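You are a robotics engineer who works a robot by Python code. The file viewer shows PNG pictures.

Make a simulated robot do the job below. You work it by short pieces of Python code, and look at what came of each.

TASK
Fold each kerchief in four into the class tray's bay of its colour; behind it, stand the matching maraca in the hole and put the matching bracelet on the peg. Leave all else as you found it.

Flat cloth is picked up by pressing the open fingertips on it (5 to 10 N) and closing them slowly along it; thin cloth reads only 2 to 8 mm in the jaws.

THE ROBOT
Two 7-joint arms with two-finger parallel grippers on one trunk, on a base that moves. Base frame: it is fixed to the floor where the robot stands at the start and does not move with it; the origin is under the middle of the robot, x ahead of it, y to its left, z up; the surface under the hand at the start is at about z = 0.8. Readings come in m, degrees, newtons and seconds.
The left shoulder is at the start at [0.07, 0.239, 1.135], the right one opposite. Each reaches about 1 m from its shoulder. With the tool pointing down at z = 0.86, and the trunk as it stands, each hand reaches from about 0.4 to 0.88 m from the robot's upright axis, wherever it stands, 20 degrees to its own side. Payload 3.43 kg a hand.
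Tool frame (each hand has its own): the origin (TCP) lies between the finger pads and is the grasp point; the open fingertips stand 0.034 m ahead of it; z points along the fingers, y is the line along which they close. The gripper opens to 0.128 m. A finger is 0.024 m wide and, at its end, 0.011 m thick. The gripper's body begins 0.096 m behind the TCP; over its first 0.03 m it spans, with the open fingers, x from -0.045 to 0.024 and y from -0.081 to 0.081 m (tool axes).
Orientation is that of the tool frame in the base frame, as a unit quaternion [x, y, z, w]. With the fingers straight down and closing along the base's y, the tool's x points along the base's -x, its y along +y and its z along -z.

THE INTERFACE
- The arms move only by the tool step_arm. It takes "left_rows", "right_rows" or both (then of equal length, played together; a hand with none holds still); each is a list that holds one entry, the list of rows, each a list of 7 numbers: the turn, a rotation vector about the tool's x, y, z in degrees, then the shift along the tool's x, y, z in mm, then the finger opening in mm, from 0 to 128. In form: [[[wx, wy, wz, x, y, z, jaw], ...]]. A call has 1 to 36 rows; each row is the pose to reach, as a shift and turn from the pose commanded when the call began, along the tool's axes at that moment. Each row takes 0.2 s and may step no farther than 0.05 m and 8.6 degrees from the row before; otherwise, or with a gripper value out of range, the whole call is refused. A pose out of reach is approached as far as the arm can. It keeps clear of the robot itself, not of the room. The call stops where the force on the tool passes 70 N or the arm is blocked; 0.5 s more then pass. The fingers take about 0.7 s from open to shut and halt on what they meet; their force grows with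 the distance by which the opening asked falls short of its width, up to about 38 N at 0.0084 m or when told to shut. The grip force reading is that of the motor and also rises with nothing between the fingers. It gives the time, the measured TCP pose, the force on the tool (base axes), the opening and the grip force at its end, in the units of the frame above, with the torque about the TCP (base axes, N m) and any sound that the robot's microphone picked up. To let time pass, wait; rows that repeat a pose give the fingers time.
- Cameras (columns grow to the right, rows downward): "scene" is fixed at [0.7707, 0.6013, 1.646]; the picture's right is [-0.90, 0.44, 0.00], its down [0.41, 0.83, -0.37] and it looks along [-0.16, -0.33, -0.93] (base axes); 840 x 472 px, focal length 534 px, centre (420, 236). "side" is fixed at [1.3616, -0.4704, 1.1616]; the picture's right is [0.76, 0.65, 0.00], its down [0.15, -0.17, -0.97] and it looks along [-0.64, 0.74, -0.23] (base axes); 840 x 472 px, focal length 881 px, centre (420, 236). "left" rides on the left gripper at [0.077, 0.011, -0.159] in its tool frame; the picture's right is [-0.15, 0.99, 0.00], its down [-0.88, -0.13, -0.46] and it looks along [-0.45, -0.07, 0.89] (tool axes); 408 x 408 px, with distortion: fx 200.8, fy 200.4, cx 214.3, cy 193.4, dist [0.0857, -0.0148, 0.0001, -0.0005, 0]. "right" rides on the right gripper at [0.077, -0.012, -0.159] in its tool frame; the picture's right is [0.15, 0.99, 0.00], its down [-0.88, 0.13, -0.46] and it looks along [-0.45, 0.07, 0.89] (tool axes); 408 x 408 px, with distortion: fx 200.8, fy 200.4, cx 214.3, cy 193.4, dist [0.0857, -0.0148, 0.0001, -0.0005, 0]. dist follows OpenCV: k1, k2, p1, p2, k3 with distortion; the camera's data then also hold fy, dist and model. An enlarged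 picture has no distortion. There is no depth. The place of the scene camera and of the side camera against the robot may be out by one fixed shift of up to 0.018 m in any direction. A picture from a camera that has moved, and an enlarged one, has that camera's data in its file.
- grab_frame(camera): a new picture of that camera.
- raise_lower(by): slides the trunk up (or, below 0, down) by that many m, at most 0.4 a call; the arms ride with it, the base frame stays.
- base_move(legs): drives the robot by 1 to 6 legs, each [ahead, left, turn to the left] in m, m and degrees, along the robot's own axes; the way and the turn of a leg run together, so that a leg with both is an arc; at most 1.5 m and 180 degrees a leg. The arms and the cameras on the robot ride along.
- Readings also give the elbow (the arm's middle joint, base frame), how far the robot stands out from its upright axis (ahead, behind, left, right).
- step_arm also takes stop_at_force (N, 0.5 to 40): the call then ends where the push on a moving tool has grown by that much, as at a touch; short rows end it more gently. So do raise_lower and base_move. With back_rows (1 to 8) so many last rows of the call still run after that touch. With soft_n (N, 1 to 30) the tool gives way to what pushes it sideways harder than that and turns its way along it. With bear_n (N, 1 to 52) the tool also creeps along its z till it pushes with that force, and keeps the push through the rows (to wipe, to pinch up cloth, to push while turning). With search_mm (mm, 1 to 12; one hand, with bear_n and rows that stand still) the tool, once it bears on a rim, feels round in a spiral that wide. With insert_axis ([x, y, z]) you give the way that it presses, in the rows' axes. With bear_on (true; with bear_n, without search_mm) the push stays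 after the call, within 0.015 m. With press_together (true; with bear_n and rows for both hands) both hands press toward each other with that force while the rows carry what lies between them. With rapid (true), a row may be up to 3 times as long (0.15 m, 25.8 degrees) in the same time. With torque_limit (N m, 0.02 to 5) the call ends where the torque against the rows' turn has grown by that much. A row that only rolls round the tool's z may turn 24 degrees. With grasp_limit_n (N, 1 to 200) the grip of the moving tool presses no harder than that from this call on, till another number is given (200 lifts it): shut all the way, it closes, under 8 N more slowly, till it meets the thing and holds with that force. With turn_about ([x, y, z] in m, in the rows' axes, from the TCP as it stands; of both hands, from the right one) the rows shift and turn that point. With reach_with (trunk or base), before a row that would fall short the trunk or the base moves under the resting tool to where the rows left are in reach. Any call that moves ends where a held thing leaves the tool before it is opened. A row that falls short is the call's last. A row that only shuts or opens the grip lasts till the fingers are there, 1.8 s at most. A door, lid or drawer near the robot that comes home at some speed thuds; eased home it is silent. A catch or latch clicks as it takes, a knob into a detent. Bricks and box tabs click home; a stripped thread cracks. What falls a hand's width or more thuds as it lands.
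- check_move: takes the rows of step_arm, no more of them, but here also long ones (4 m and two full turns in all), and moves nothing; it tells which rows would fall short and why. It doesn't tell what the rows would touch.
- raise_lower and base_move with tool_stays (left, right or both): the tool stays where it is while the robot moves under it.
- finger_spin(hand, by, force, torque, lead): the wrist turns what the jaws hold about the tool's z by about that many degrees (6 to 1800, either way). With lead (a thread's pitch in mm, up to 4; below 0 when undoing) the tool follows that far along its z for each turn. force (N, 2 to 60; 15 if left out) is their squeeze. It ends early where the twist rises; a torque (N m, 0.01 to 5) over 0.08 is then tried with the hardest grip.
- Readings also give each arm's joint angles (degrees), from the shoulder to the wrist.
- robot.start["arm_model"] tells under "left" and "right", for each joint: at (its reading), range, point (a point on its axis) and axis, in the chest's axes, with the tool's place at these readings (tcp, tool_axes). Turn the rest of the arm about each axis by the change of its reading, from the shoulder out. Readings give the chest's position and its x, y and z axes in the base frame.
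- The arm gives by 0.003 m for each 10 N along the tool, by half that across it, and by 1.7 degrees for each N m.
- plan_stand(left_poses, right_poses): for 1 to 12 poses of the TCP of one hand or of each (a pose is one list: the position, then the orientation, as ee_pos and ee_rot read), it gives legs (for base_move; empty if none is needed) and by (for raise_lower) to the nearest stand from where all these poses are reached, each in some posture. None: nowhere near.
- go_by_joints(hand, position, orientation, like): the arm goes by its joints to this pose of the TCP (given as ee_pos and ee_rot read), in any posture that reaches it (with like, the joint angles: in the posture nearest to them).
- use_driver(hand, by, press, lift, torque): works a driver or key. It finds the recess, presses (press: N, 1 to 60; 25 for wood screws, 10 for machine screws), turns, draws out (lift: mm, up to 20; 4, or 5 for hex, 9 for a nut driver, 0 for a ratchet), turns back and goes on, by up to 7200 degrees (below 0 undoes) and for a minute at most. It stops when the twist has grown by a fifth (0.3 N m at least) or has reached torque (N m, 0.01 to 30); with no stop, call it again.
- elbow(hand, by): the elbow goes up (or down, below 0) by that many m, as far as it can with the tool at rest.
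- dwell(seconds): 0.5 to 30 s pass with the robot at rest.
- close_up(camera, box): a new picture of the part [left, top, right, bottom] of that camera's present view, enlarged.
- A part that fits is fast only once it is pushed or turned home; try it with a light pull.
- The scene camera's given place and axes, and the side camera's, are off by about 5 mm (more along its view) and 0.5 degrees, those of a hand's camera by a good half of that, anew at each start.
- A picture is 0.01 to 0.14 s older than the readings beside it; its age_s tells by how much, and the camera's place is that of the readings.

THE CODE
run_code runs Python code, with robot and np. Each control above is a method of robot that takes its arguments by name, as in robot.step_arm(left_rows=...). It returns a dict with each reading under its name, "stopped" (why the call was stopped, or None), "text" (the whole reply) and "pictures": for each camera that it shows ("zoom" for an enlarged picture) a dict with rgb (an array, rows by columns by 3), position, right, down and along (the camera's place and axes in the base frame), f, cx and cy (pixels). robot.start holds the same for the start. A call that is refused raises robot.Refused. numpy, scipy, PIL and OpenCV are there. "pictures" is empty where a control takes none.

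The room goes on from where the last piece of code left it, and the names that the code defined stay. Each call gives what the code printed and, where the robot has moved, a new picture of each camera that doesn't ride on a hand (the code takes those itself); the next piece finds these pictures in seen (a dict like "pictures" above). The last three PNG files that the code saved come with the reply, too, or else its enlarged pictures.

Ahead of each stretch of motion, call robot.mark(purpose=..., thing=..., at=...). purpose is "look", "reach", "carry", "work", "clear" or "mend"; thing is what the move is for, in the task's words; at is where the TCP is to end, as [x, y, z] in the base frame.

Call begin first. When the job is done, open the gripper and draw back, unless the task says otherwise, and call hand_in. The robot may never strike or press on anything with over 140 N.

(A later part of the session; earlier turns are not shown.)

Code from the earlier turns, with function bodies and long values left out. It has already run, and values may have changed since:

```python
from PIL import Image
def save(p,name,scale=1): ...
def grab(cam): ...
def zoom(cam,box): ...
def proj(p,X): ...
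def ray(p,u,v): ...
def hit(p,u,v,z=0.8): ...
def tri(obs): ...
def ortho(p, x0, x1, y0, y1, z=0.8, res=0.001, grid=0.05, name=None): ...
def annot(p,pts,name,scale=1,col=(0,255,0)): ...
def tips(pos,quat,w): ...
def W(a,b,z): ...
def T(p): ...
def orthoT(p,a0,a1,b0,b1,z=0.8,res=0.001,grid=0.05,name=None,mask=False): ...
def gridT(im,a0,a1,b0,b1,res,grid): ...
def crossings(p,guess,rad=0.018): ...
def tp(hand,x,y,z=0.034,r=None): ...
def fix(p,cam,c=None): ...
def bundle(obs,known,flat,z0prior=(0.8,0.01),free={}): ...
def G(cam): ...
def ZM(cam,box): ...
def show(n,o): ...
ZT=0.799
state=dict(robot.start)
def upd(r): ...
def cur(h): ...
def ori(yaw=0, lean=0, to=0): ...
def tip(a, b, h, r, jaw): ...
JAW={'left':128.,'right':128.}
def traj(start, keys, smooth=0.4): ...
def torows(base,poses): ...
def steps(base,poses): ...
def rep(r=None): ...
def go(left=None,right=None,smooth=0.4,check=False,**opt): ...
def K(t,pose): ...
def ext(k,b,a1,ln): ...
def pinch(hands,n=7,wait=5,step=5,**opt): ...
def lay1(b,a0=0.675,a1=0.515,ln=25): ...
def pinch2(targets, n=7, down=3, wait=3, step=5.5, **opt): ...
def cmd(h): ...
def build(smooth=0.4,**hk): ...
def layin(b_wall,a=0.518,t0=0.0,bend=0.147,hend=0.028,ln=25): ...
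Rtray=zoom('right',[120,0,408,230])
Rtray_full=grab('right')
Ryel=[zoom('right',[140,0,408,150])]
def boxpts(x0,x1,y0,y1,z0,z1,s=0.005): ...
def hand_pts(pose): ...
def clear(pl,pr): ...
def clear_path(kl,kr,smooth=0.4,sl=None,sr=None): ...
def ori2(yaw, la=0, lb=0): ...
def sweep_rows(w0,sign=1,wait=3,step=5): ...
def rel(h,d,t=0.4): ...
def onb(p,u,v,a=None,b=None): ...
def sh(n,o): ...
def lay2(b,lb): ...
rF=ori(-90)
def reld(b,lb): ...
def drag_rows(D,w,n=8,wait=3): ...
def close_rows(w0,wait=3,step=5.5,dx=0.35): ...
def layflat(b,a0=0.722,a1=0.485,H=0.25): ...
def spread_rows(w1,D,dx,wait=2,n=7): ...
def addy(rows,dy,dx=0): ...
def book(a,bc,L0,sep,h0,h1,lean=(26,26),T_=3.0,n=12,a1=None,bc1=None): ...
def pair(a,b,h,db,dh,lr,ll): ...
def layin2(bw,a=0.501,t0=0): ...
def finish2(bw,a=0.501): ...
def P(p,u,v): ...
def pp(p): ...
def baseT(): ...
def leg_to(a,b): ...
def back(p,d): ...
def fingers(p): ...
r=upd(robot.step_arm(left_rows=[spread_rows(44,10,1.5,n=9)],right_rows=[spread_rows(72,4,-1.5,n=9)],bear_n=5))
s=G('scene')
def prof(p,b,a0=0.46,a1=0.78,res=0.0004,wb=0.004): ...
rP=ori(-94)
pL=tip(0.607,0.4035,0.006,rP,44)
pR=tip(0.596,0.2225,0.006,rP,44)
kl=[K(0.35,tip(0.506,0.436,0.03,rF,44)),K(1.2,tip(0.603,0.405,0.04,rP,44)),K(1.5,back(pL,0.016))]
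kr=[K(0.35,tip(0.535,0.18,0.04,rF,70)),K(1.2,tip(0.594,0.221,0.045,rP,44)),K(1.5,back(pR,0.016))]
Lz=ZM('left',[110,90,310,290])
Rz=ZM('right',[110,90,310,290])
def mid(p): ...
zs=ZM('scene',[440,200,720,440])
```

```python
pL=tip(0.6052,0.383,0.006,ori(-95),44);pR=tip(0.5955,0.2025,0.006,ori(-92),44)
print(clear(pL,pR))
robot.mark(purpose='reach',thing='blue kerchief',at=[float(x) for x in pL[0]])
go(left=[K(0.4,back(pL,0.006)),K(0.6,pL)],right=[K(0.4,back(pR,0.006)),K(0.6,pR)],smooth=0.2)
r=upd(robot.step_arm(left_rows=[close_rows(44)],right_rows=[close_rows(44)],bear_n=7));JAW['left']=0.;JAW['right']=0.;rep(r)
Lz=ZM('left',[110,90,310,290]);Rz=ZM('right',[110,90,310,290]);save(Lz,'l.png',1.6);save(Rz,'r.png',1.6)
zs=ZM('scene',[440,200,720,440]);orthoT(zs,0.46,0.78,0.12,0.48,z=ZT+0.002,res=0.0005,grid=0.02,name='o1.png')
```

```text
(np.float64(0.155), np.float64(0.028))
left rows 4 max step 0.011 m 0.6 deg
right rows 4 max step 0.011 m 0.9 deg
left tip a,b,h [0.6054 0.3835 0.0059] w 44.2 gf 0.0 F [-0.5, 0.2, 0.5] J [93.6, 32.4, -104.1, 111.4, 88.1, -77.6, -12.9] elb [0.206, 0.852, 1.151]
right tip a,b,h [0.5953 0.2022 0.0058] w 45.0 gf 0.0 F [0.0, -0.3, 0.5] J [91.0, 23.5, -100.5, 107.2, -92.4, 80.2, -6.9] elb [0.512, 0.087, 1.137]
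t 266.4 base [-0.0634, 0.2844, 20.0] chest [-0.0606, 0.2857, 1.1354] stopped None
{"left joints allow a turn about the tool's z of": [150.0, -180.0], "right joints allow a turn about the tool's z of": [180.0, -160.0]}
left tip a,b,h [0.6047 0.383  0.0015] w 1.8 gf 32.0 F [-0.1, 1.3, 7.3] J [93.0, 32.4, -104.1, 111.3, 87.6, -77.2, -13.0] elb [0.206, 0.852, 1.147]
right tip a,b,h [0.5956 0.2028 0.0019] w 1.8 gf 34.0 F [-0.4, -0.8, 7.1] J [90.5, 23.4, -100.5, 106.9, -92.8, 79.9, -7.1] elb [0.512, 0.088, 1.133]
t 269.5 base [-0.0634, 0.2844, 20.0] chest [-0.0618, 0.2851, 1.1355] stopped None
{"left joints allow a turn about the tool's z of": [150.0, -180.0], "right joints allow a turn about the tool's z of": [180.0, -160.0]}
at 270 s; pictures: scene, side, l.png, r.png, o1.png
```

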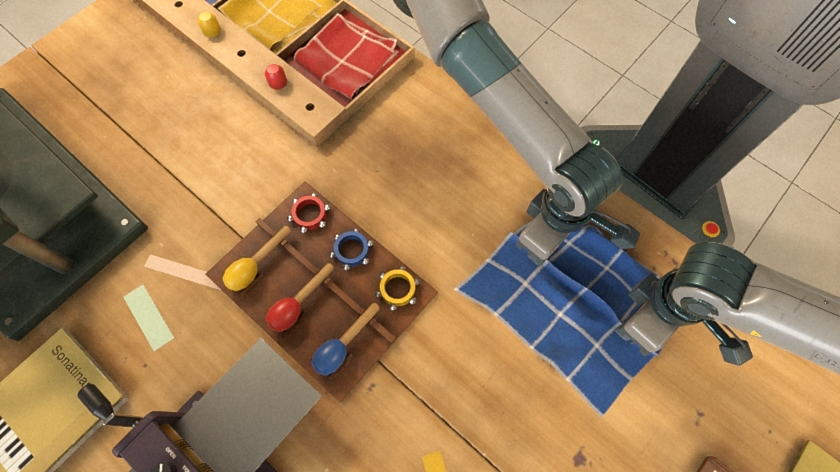

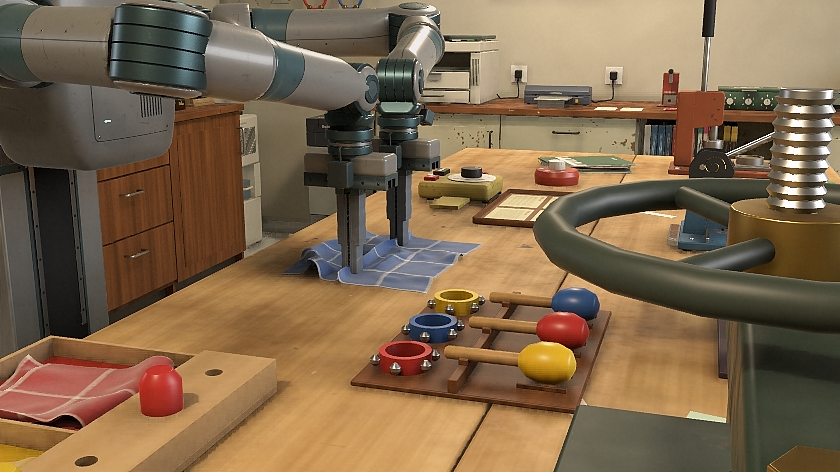

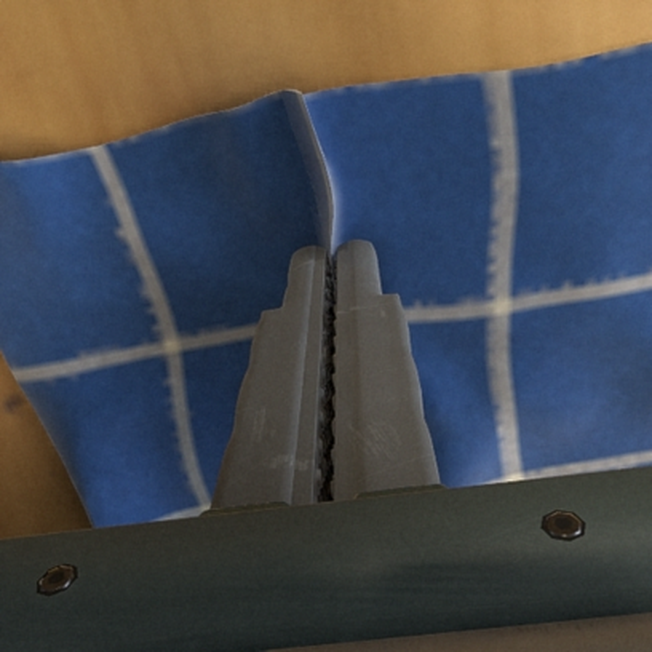

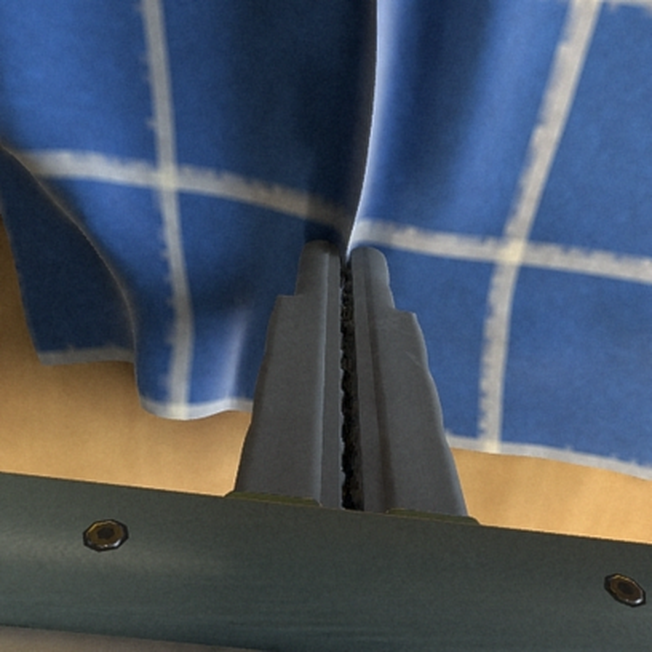

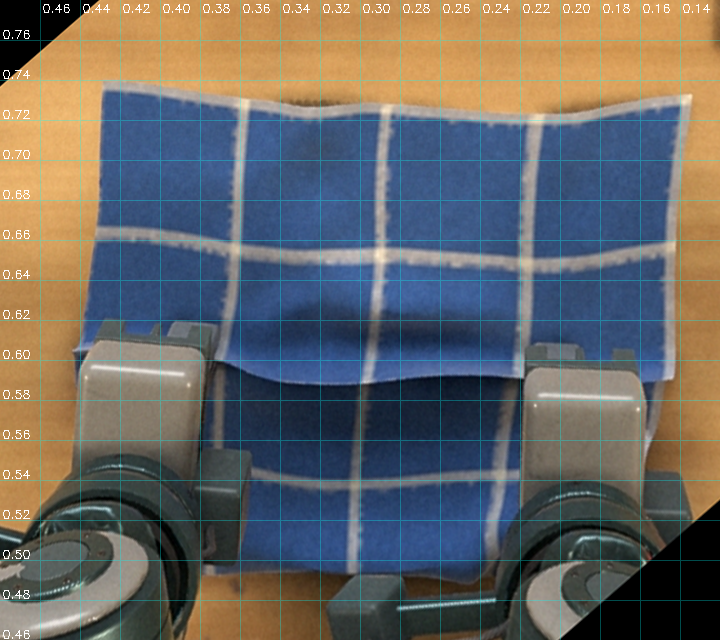

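```python
bc=0.293
kl=[K(0.4,tip(0.604,0.3835,0.03,ori(-94),0)),K(1.7,tip(0.598,bc+0.091,0.175,rF,0))]
kr=[K(0.4,tip(0.596,0.2025,0.03,ori(-92),0)),K(1.7,tip(0.598,bc-0.091,0.175,rF,0))]
clear_path(kl,kr)
robot.mark(purpose='work',thing='blue kerchief',at=[float(x) for x in kl[-1][1]])
go(left=kl,right=kr)
zd=ZM('side',[250,120,510,290]);save(zd,'zd.png',1.3)
zs=ZM('scene',[460,180,740,400]);save(zs,'zs.png',1.3)
save(G('right'),'r.png',1.6)
```

```text
min clearance fingers 0.156 (row 1) bodies 0.029 (row 1)
left rows 11 max step 0.022 m 0.6 deg
right rows 11 max step 0.022 m 0.3 deg
left tip a,b,h [0.5982 0.3838 0.1751] w 1.8 gf 31.5 F [-0.3, -0.5, -0.5] J [107.3, 33.3, -95.0, 111.2, 104.7, -89.1, -10.0] elb [0.187, 0.851, 1.244]
right tip a,b,h [0.5976 0.2011 0.1754] w 1.8 gf 33.5 F [-0.5, -1.2, -0.6] J [104.3, 23.9, -91.4, 105.1, -76.4, 90.8, -11.8] elb [0.5, 0.08, 1.234]
t 272.1 base [-0.0634, 0.2844, 20.0] chest [-0.0607, 0.2857, 1.1346] stopped None
{"left joints allow a turn about the tool's z of": [160.0, -200.0], "right joints allow a turn about the tool's z of": [210.0, -160.0]}
at 274 s; pictures: scene, side, zd.png, zs.png, r.png
```

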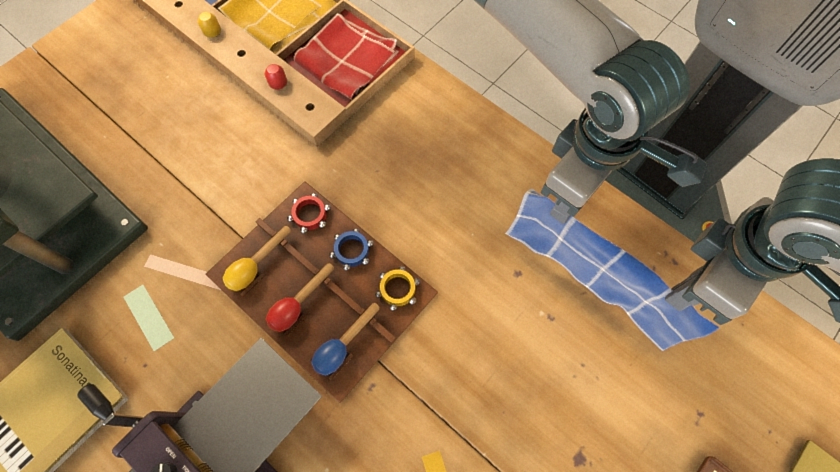

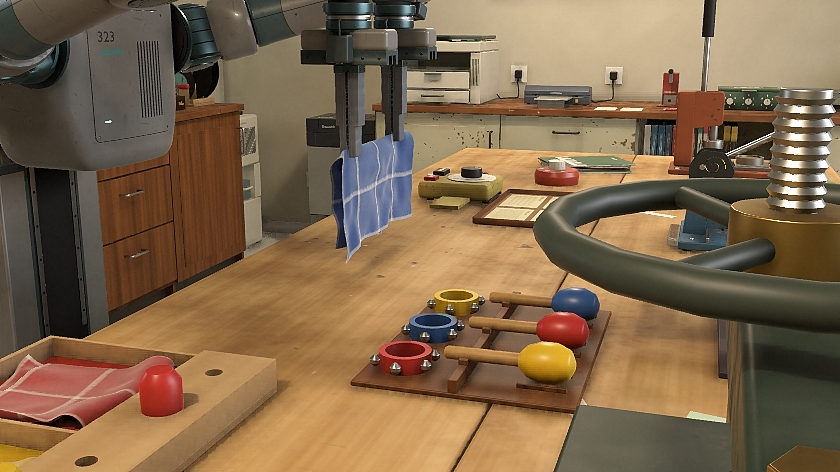

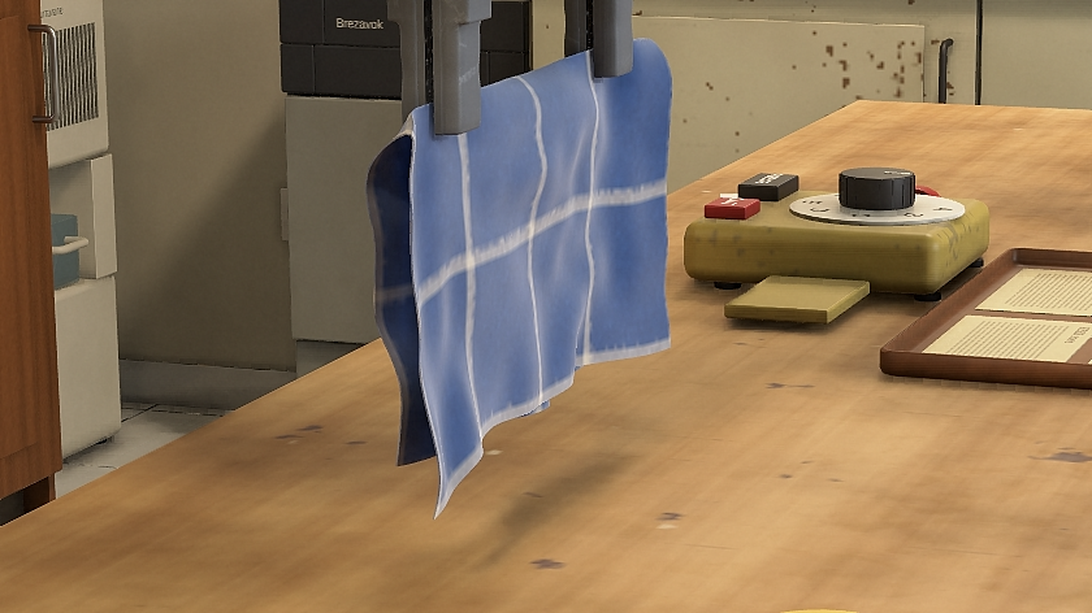

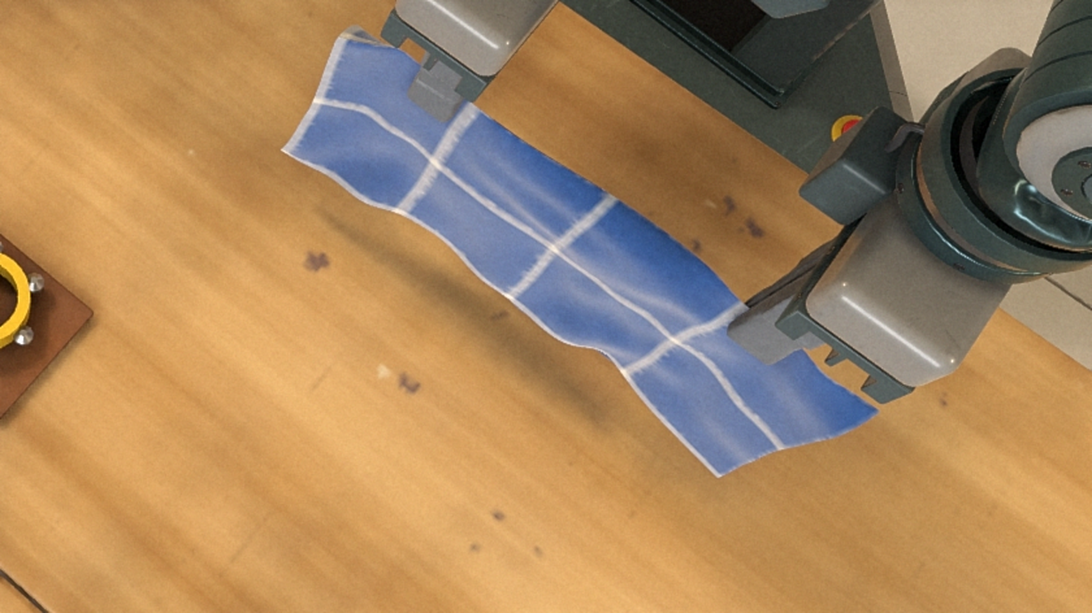

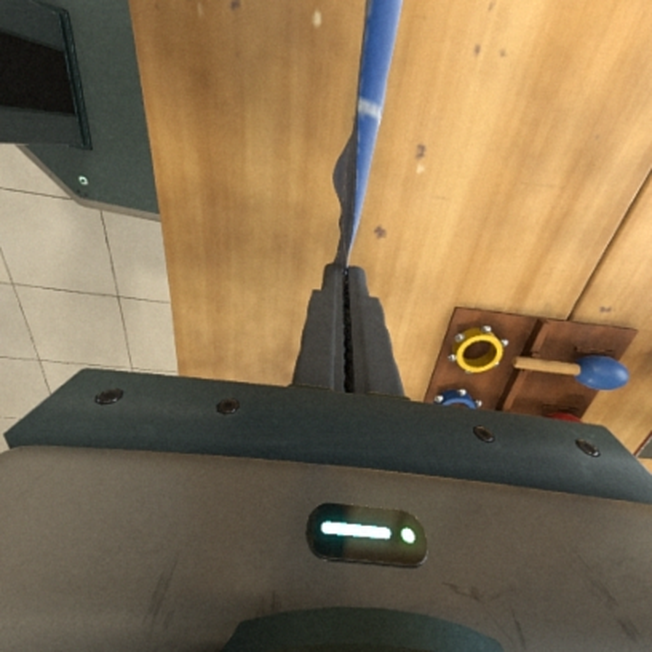

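```python
kl,kr=book(0.598,bc,0.182,0.034,0.175,0.195,a1=0.562,bc1=0.385)
clear_path(kl,kr)
kw=build(0.4,left=kl,right=kr);c=robot.check_move(**kw)['text'];print(c)
if 'every row' in c:
    robot.mark(purpose='work',thing='blue kerchief',at=[float(x) for x in kl[-1][1]])
    go(left=kl,right=kr)
    zd=ZM('side',[280,100,520,260]);save(zd,'zd.png',1.3)
    save(G('left'),'l.png',1.6);save(G('right'),'r.png',1.6)
```

```text
min clearance fingers 0.012 (row 17) bodies 0.026 (row 16)
left rows 17 max step 0.006 m 6.3 deg
right rows 17 max step 0.013 m 6.2 deg
every row is in reach
left rows 17 max step 0.006 m 6.3 deg
right rows 17 max step 0.013 m 6.2 deg
left tip a,b,h [0.5618 0.4022 0.1954] w 1.8 gf 31.6 F [1.3, -0.9, 0.0] J [110.9, 52.7, -99.1, 121.8, 113.6, -65.4, 69.1] elb [0.062, 0.926, 1.232]
right tip a,b,h [0.5615 0.3692 0.1943] w 1.8 gf 33.7 F [0.3, -0.7, -1.3] J [107.1, 18.5, -94.6, 108.6, -72.4, 59.9, 84.9] elb [0.493, 0.119, 1.255]
t 278.1 base [-0.0634, 0.2844, 20.0] chest [-0.0614, 0.2862, 1.1342] stopped None
{"left joints allow a turn about the tool's z of": [250.0, -130.0], "right joints allow a turn about the tool's z of": [160.0, -260.0]}
at 279 s; pictures: scene, side, zd.png, l.png, r.png
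```

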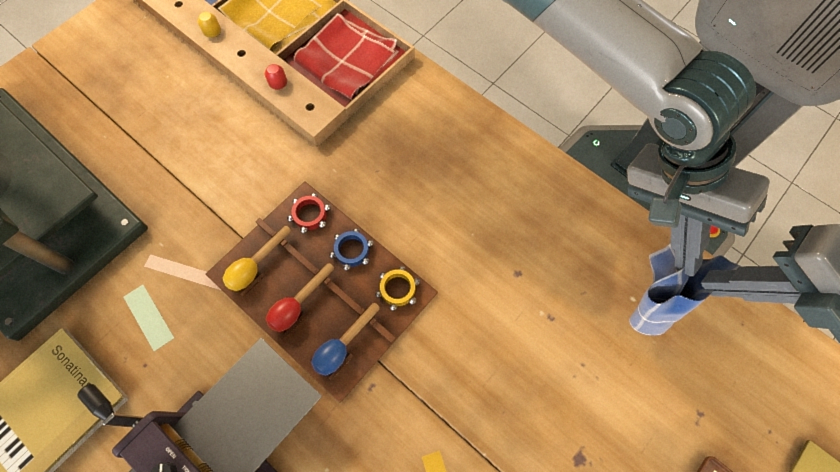

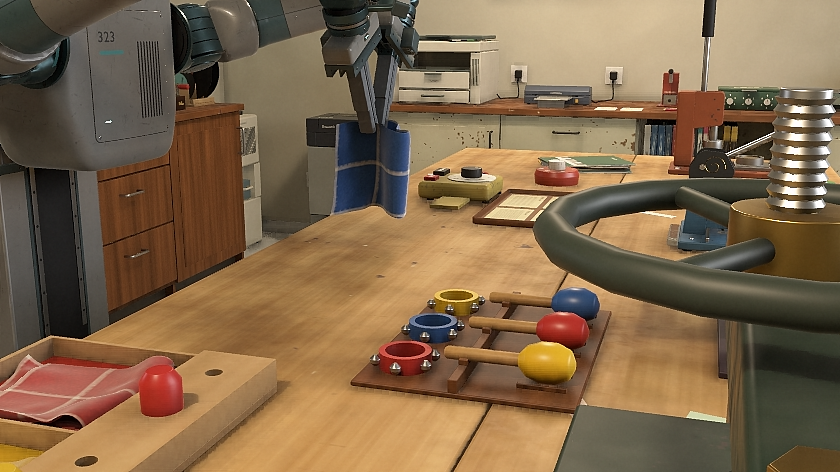

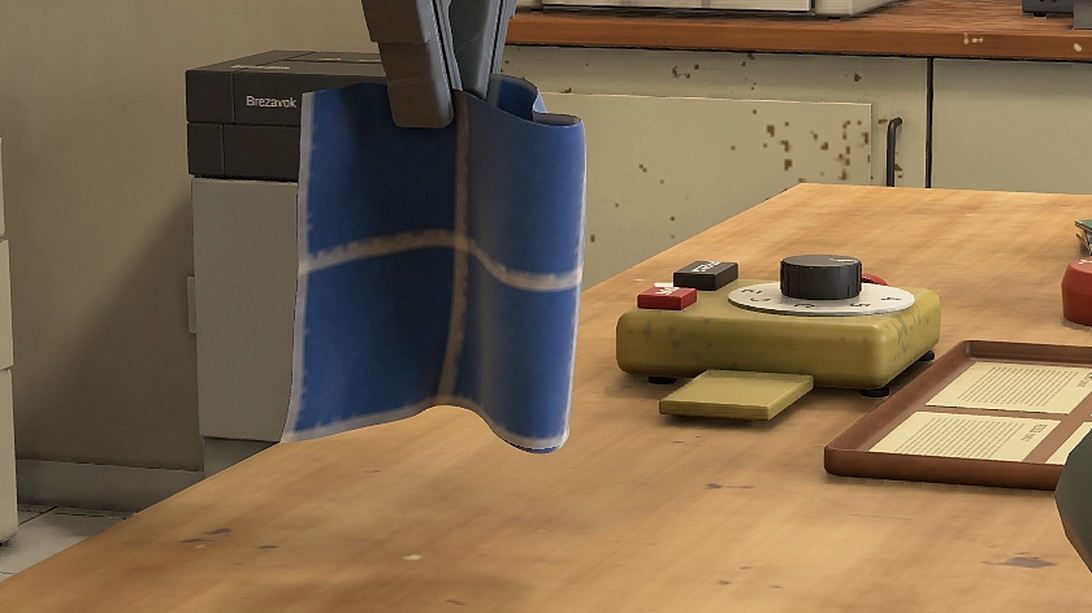

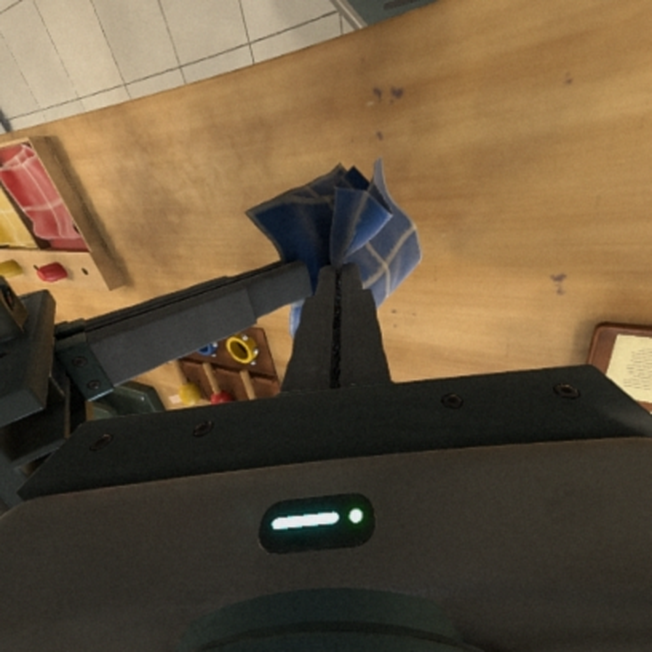

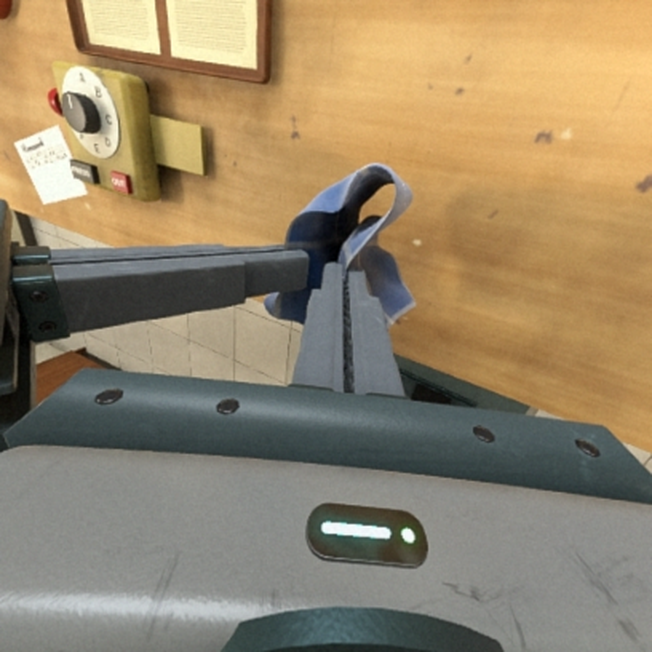

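```python
s=ZM('scene',[590,210,770,360]);save(s,'zs.png',1.3)
Lf=G('left');Rf=G('right')
sh('free corner R',[(zd,281/1.3,442/1.3),(Lf,246/1.6,211/1.6),(Rf,415/1.6,305/1.6)])
print(onb(zd,540/1.3,453/1.3,b=0.355),onb(zd,445/1.3,405/1.3,b=0.37),onb(zd,580/1.3,120/1.3,b=0.35))
sh('top free R',[(zd,303/1.3,95/1.3),(Lf,337/1.6,188/1.6)])
print(baseT(),leg_to(0.0,-0.655))
print({k:v for k,v in state.items() if 'stand' in k or 'out' in k})
```

```text
free corner R [0.5246 0.298  0.0976] [0.0339, 0.039, 0.0362]
[0.6152 0.355  0.0527] [0.5667 0.37   0.0674] [0.635 0.35  0.195]
top free R [0.498  0.4033 0.1942] [0.0083, 0.0083]
(np.float64(0.05276392523346474), np.float64(0.286563933868094), 20.0) [-0.0034, -0.943, 0]
{'stands out': [0.61, 0.3, 0.64, 0.4], "left joints allow a turn about the tool's z of": [250.0, -130.0], "right joints allow a turn about the tool's z of": [160.0, -260.0]}
at 279 s; pictures: zs.png
```

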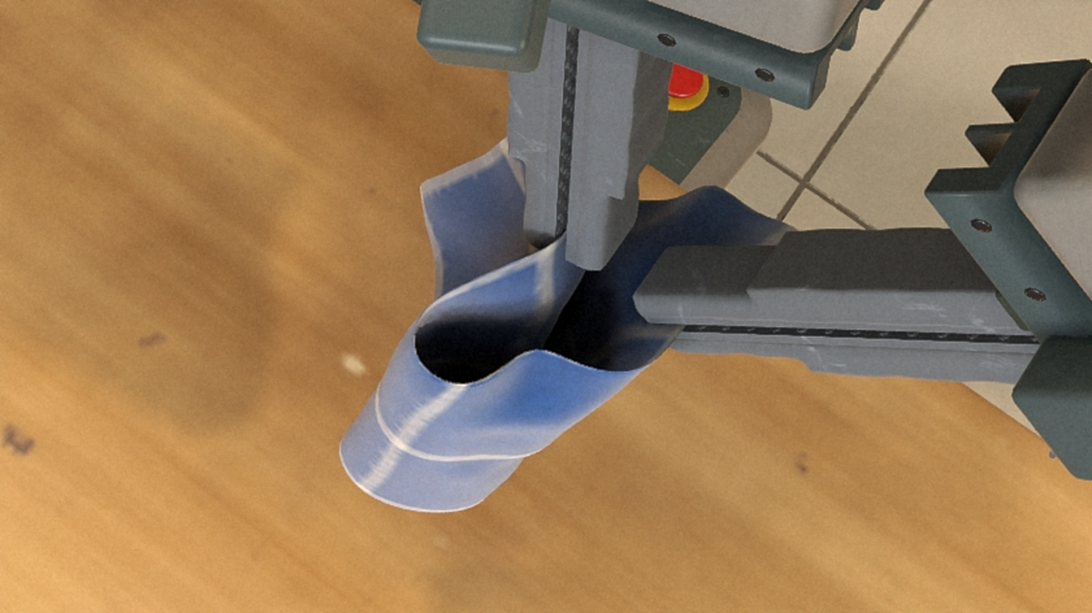

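```python
print(type(Ryel),type(Rtray_full),type(Rtray))
def F_(p,c): return p if 'cam' in p else fix(p,c)
ps=[F_(p,'right') for p in (Ryel if isinstance(Ryel,list) else [Ryel])]+[F_(Rtray_full,'right')]
for p in ps: print(T(p['position']).round(3),T(p['along']).round(2),p['rgb'].shape,p['f'])
Image.fromarray(np.hstack([p['rgb'] for p in ps])).save('old.png')
z=ZM('left',[0,0,140,140]);save(z,'l.png',2)
ims=[orthoT(p,-0.5,0.5,-1.4,-0.2,z=0.0,res=0.003,grid=0.1) for p in [Lf]+ps]
Image.fromarray(np.hstack(ims)).save('floor.png')
```

```text
<class 'list'> <class 'dict'> <class 'dict'>
[ 0.625 -0.483  1.061] [-0.42 -0.16 -0.89] (408, 408, 3) 320.4
[ 0.651 -0.467  1.006] [-0.43 -0.15 -0.89] (408, 408, 3) 319.7
[ 0.591 -0.333  1.179] [-0.44 -0.08 -0.89] (408, 408, 3) 200.8
at 279 s; pictures: old.png, l.png, floor.png
```

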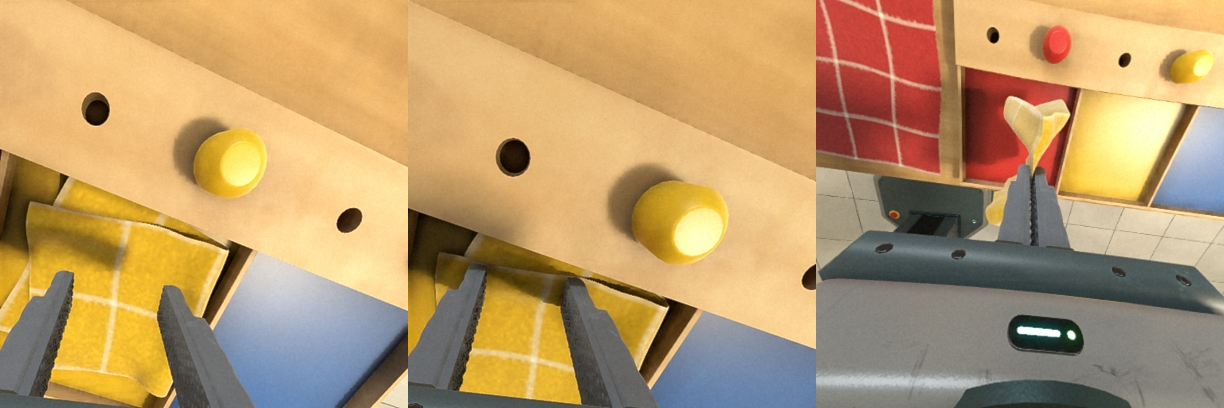

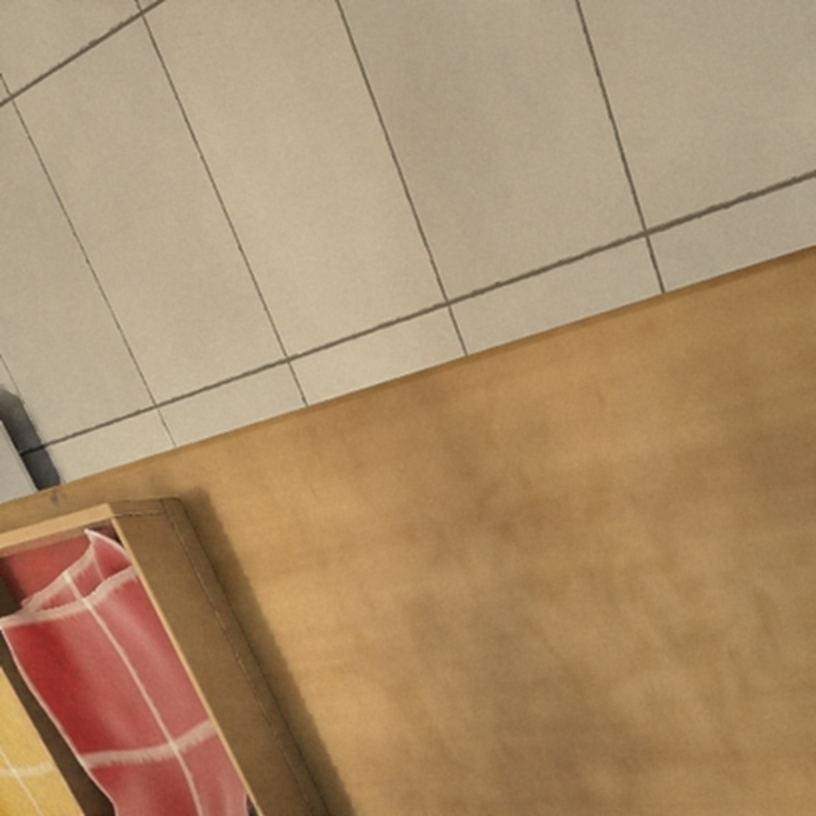

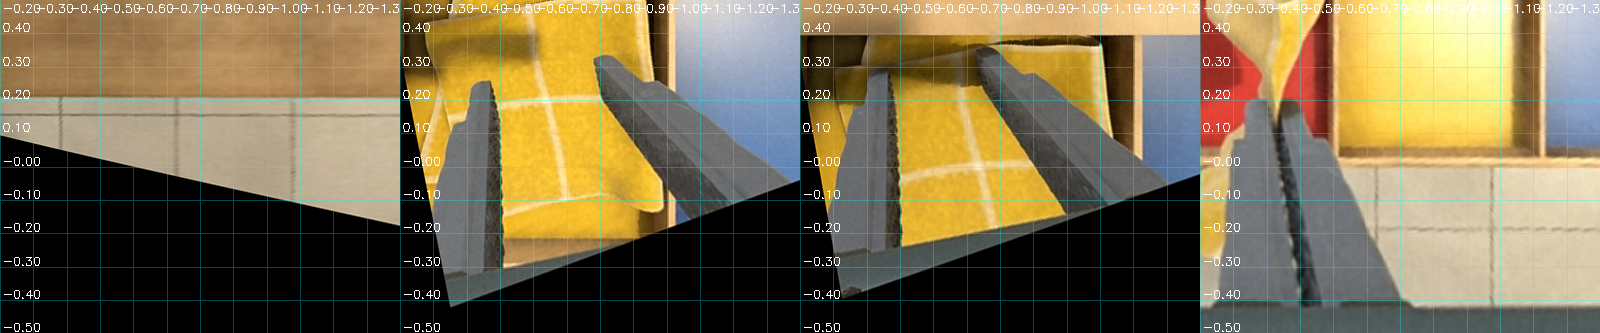

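```python
robot.mark(purpose='carry',thing='blue kerchief',at=[float(x) for x in W(0.508,-0.555,ZT+0.225)])
r=upd(robot.base_move(legs=[[-0.003,-0.932,0]]));rep(r);print(baseT())
save(G('left'),'l.png',1.8);save(G('right'),'r.png',1.8)
```

```text
left tip a,b,h [ 0.5092 -0.5285  0.1954] w 1.8 gf 31.5 F [1.6, -1.2, 0.2] J [110.9, 52.6, -99.1, 121.7, 113.5, -65.4, 69.2] elb [0.377, 0.05, 1.232]
right tip a,b,h [ 0.5087 -0.5605  0.1946] w 1.8 gf 33.8 F [0.0, 0.0, -1.3] J [107.1, 18.5, -94.6, 108.6, -72.4, 59.9, 84.9] elb [0.807, -0.756, 1.255]
t 283.5 base [0.2445, -0.5887, 20.0] chest [0.2536, -0.5909, 1.1342] stopped None
{}
(np.float64(-0.004959978672513798), np.float64(-0.6374349681430791), 20.0)
at 284 s; pictures: scene, side, l.png, r.png
```

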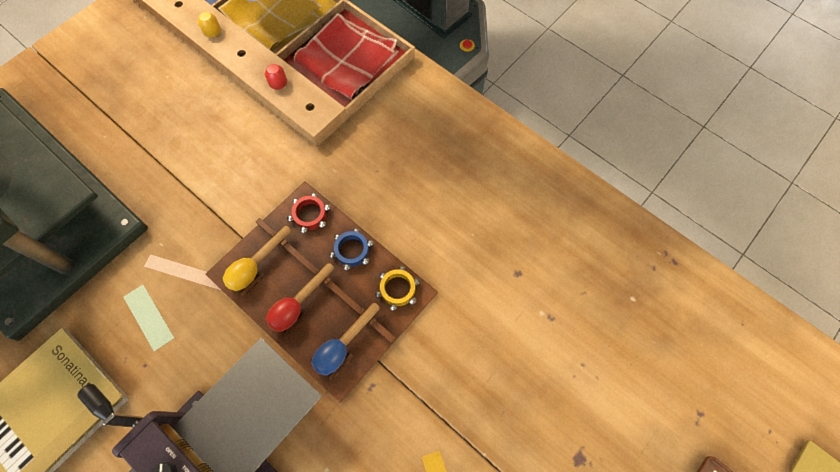

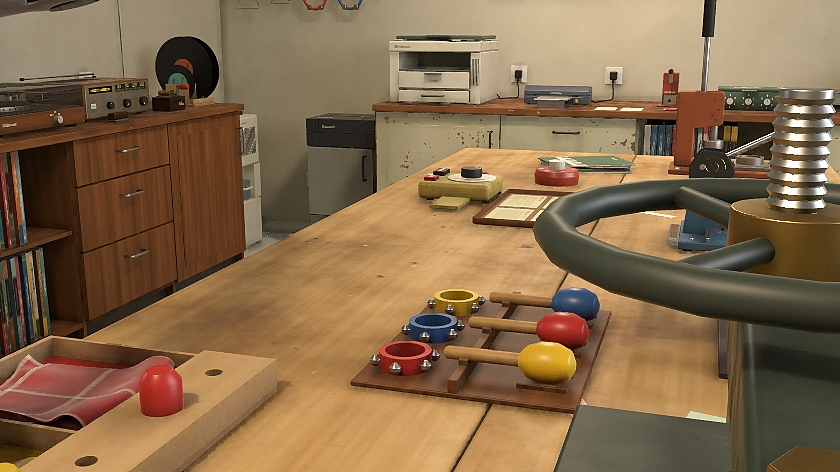

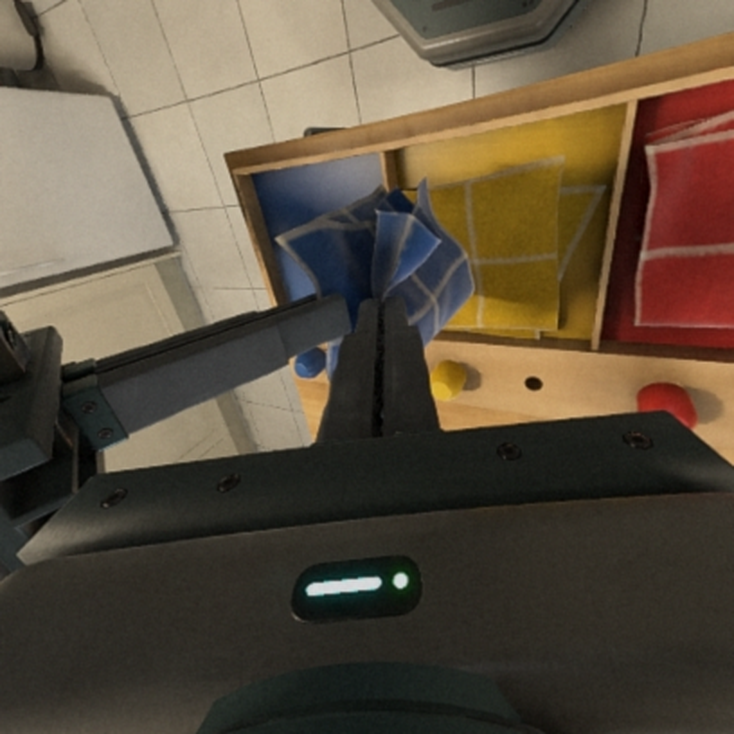

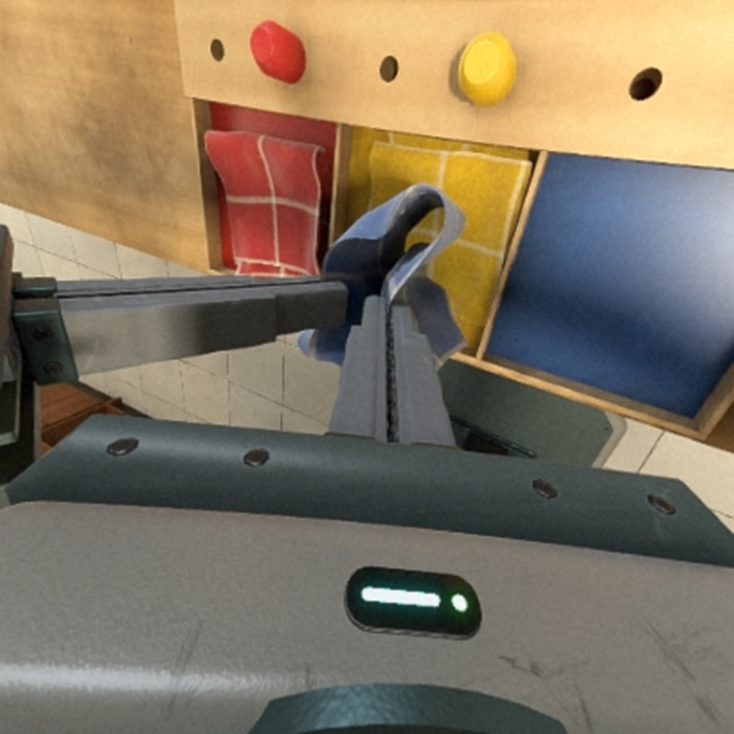

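```python
Lf=G('left');Rf=G('right');Lblue2=Lf;Rblue2=Rf
Lz=ZM('left',[120,70,290,240]);Rz=ZM('right',[140,80,300,240]);save(Lz,'l.png',2);save(Rz,'r.png',2)
orthoT(Rf,0.40,0.72,-0.85,-0.40,z=ZT+0.029,res=0.0005,grid=0.02,name='o1.png')
for n,(u,v) in dict(wallfar=(543,152),wallnear=(480,358),rightnear=(703,430)).items(): print(n,T(hit(Rf,u/1.8,v/1.8,ZT+0.029)).round(4))
sh('blue peg',[(Lf,308/1.8,364/1.8),(Lf,308/1.8,364/1.8+0.01)]) if 0 else None
print('blue peg top',T(hit(Lf,305/1.8,364/1.8,0.870)).round(4))
```

```text
wallfar [ 0.6073 -0.5987  0.828 ]
wallnear [ 0.4263 -0.6006  0.828 ]
rightnear [ 0.4269 -0.7811  0.828 ]
blue peg top [ 0.6356 -0.7202  0.87  ]
at 285 s; pictures: l.png, r.png, o1.png
```

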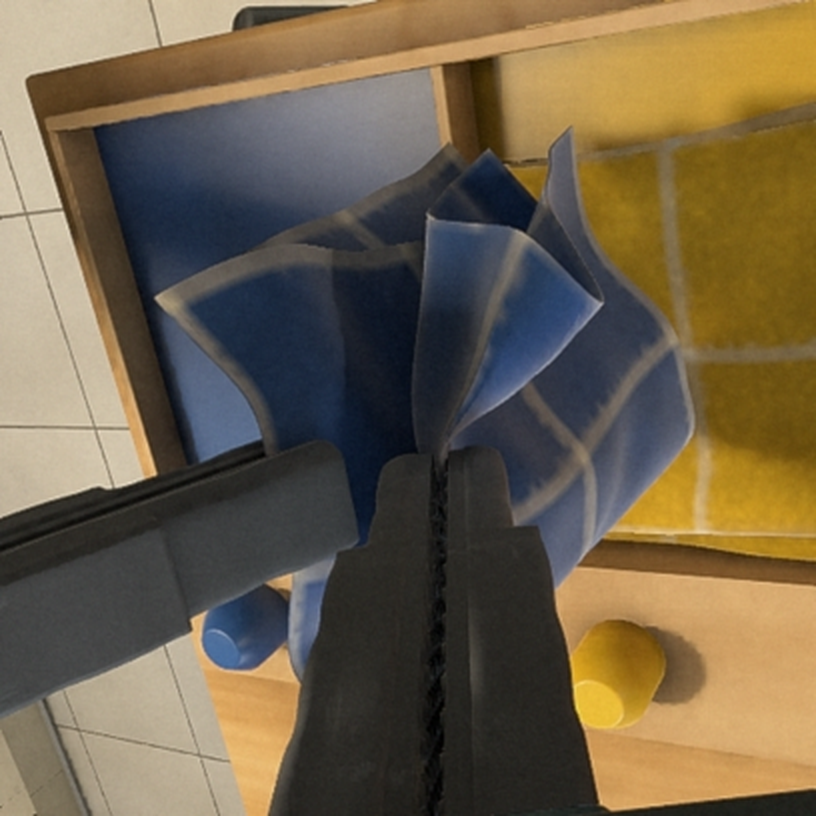

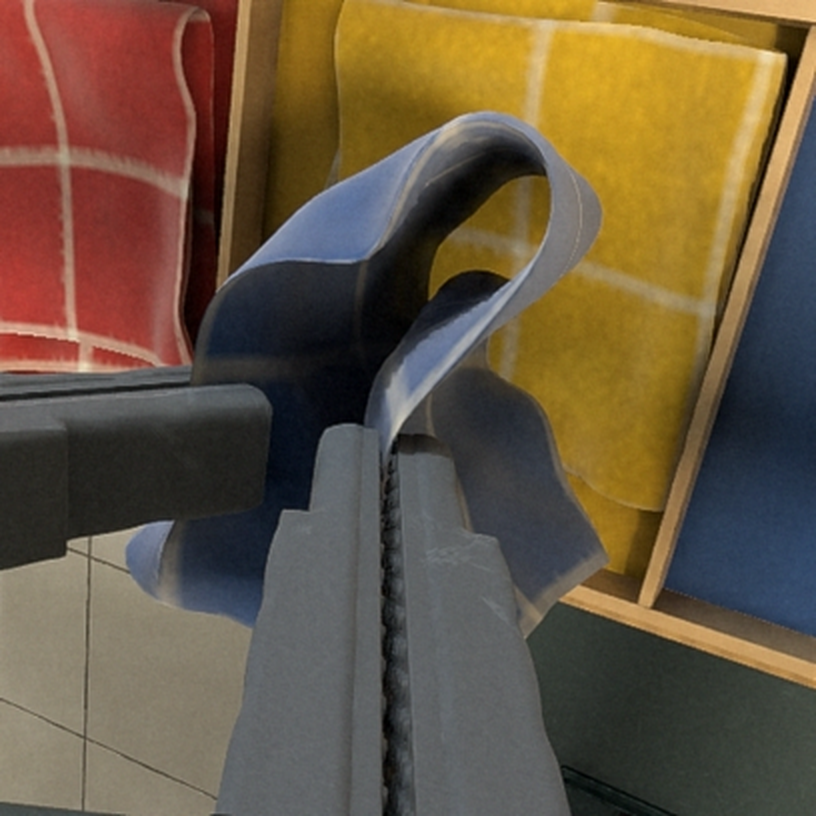

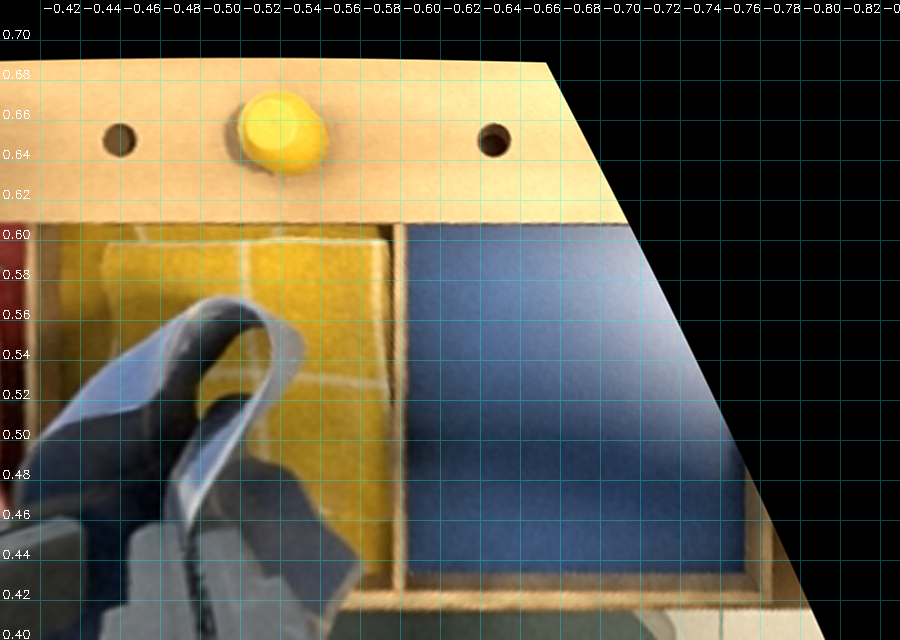

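```python
sh('R bottom corner',[(Lz,448/2,145/2),(Rz,607/2,560/2)])
sh('R bottom corner alt',[(Lz,158/2,298/2),(Rz,607/2,560/2)])
sh('L bulge',[(Lz,603/2,300/2),(Rz,128/2,555/2)])
def layin3(bw,a,tab):
    kl=[];kr=[]
    for t,db_,h,db,dh,lr,ll in tab:
        l,r_=pair(a,bw+db_,h,db,dh,lr,ll);kl.append(K(t,l));kr.append(K(t,r_))
    return kl,kr
tab=[(0.7,0.036,0.153,0.034,0,26,26),(1.2,-0.009,0.132,0.032,0.005,28,24),(2.0,-0.074,0.089,0.026,0.017,35,18),(2.7,-0.135,0.040,0.020,0.026,42,12),(2.9,-0.147,0.031,0.020,0.026,42,12)]
kl,kr=layin3(-0.603,0.506,tab)
clear_path(kl,kr)
kw=build(0.4,left=kl,right=kr);print(robot.check_move(**kw)['text'])
fl,fr=finish2(-0.603,0.506)
kw=build(0.0,left=kl+[(k[0]+3.0,)+k[1:] for k in fl],right=kr+[(k[0]+3.0,)+k[1:] for k in fr]);print(robot.check_move(**kw)['text'])
```

```text
R bottom corner [ 0.4477 -0.5864  0.0548] [0.0005, 0.0005]
R bottom corner alt [ 0.4808 -0.6085  0.1654] [0.0155, 0.0155]
L bulge [ 0.4689 -0.4933  0.1864] [0.0017, 0.0017]
min clearance fingers 0.011 (row 1) bodies 0.024 (row 1)
left rows 17 max step 0.023 m 1.7 deg
right rows 17 max step 0.024 m 2.0 deg
every row is in reach
left rows 27 max step 0.023 m 4.9 deg
right rows 27 max step 0.028 m 2.4 deg
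every row is in reach
at 285 s; pictures: scene, side
```

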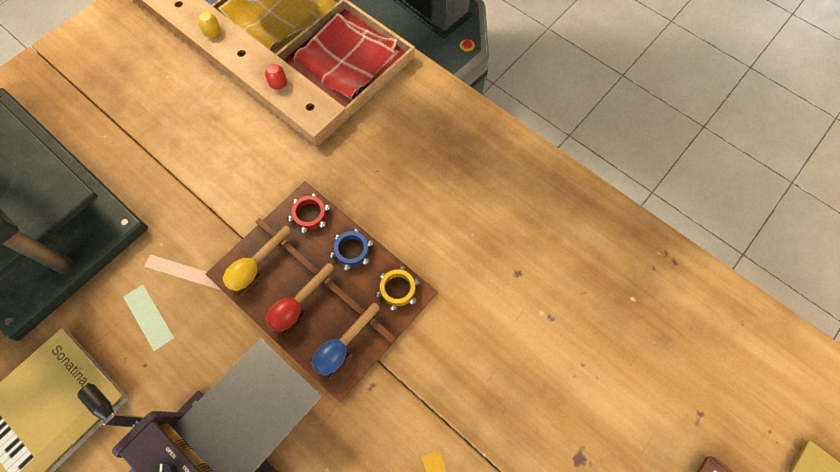

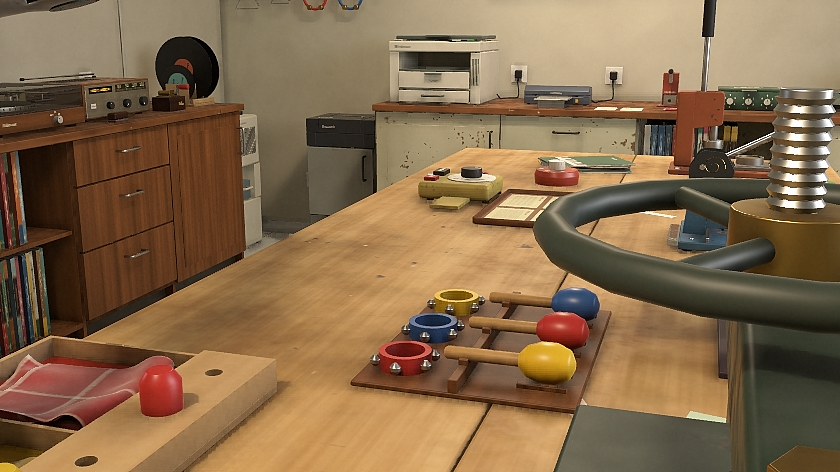

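```python
tab=[(0.7,0.043,0.154,0.034,0,26,26),(0.8,0.040,0.151,0.034,0,26,26),(1.35,-0.009,0.131,0.032,0.005,28,24),(2.15,-0.074,0.089,0.026,0.017,35,18),(2.85,-0.135,0.040,0.020,0.026,42,12),(3.05,-0.147,0.031,0.020,0.026,42,12)]
kl,kr=layin3(-0.603,0.506,tab)
robot.mark(purpose='carry',thing='blue kerchief',at=[float(x) for x in kr[-1][1]])
go(left=kl,right=kr,smooth=0.35)
save(G('left'),'l.png',1.8);save(G('right'),'r.png',1.8)
```

```text
left rows 17 max step 0.023 m 1.7 deg
right rows 17 max step 0.024 m 2.0 deg
left tip a,b,h [ 0.5067 -0.7286  0.057 ] w 1.8 gf 31.8 F [0.5, -0.7, -0.3] J [102.7, 15.4, -107.5, 110.3, 95.5, -60.5, 95.9] elb [0.593, -0.123, 1.218]
right tip a,b,h [ 0.5062 -0.7494  0.0307] w 1.9 gf 33.6 F [0.3, -0.3, -1.4] J [83.3, 51.0, -98.0, 117.3, -75.8, 44.1, 52.4] elb [0.777, -0.987, 1.096]
t 289.8 base [0.2443, -0.5883, 20.0] chest [0.2537, -0.591, 1.1345] stopped None
{"left joints allow a turn about the tool's z of": [260.0, -80.0], "right joints allow a turn about the tool's z of": [170.0, -220.0]}
at 290 s; pictures: scene, side, l.png, r.png
```

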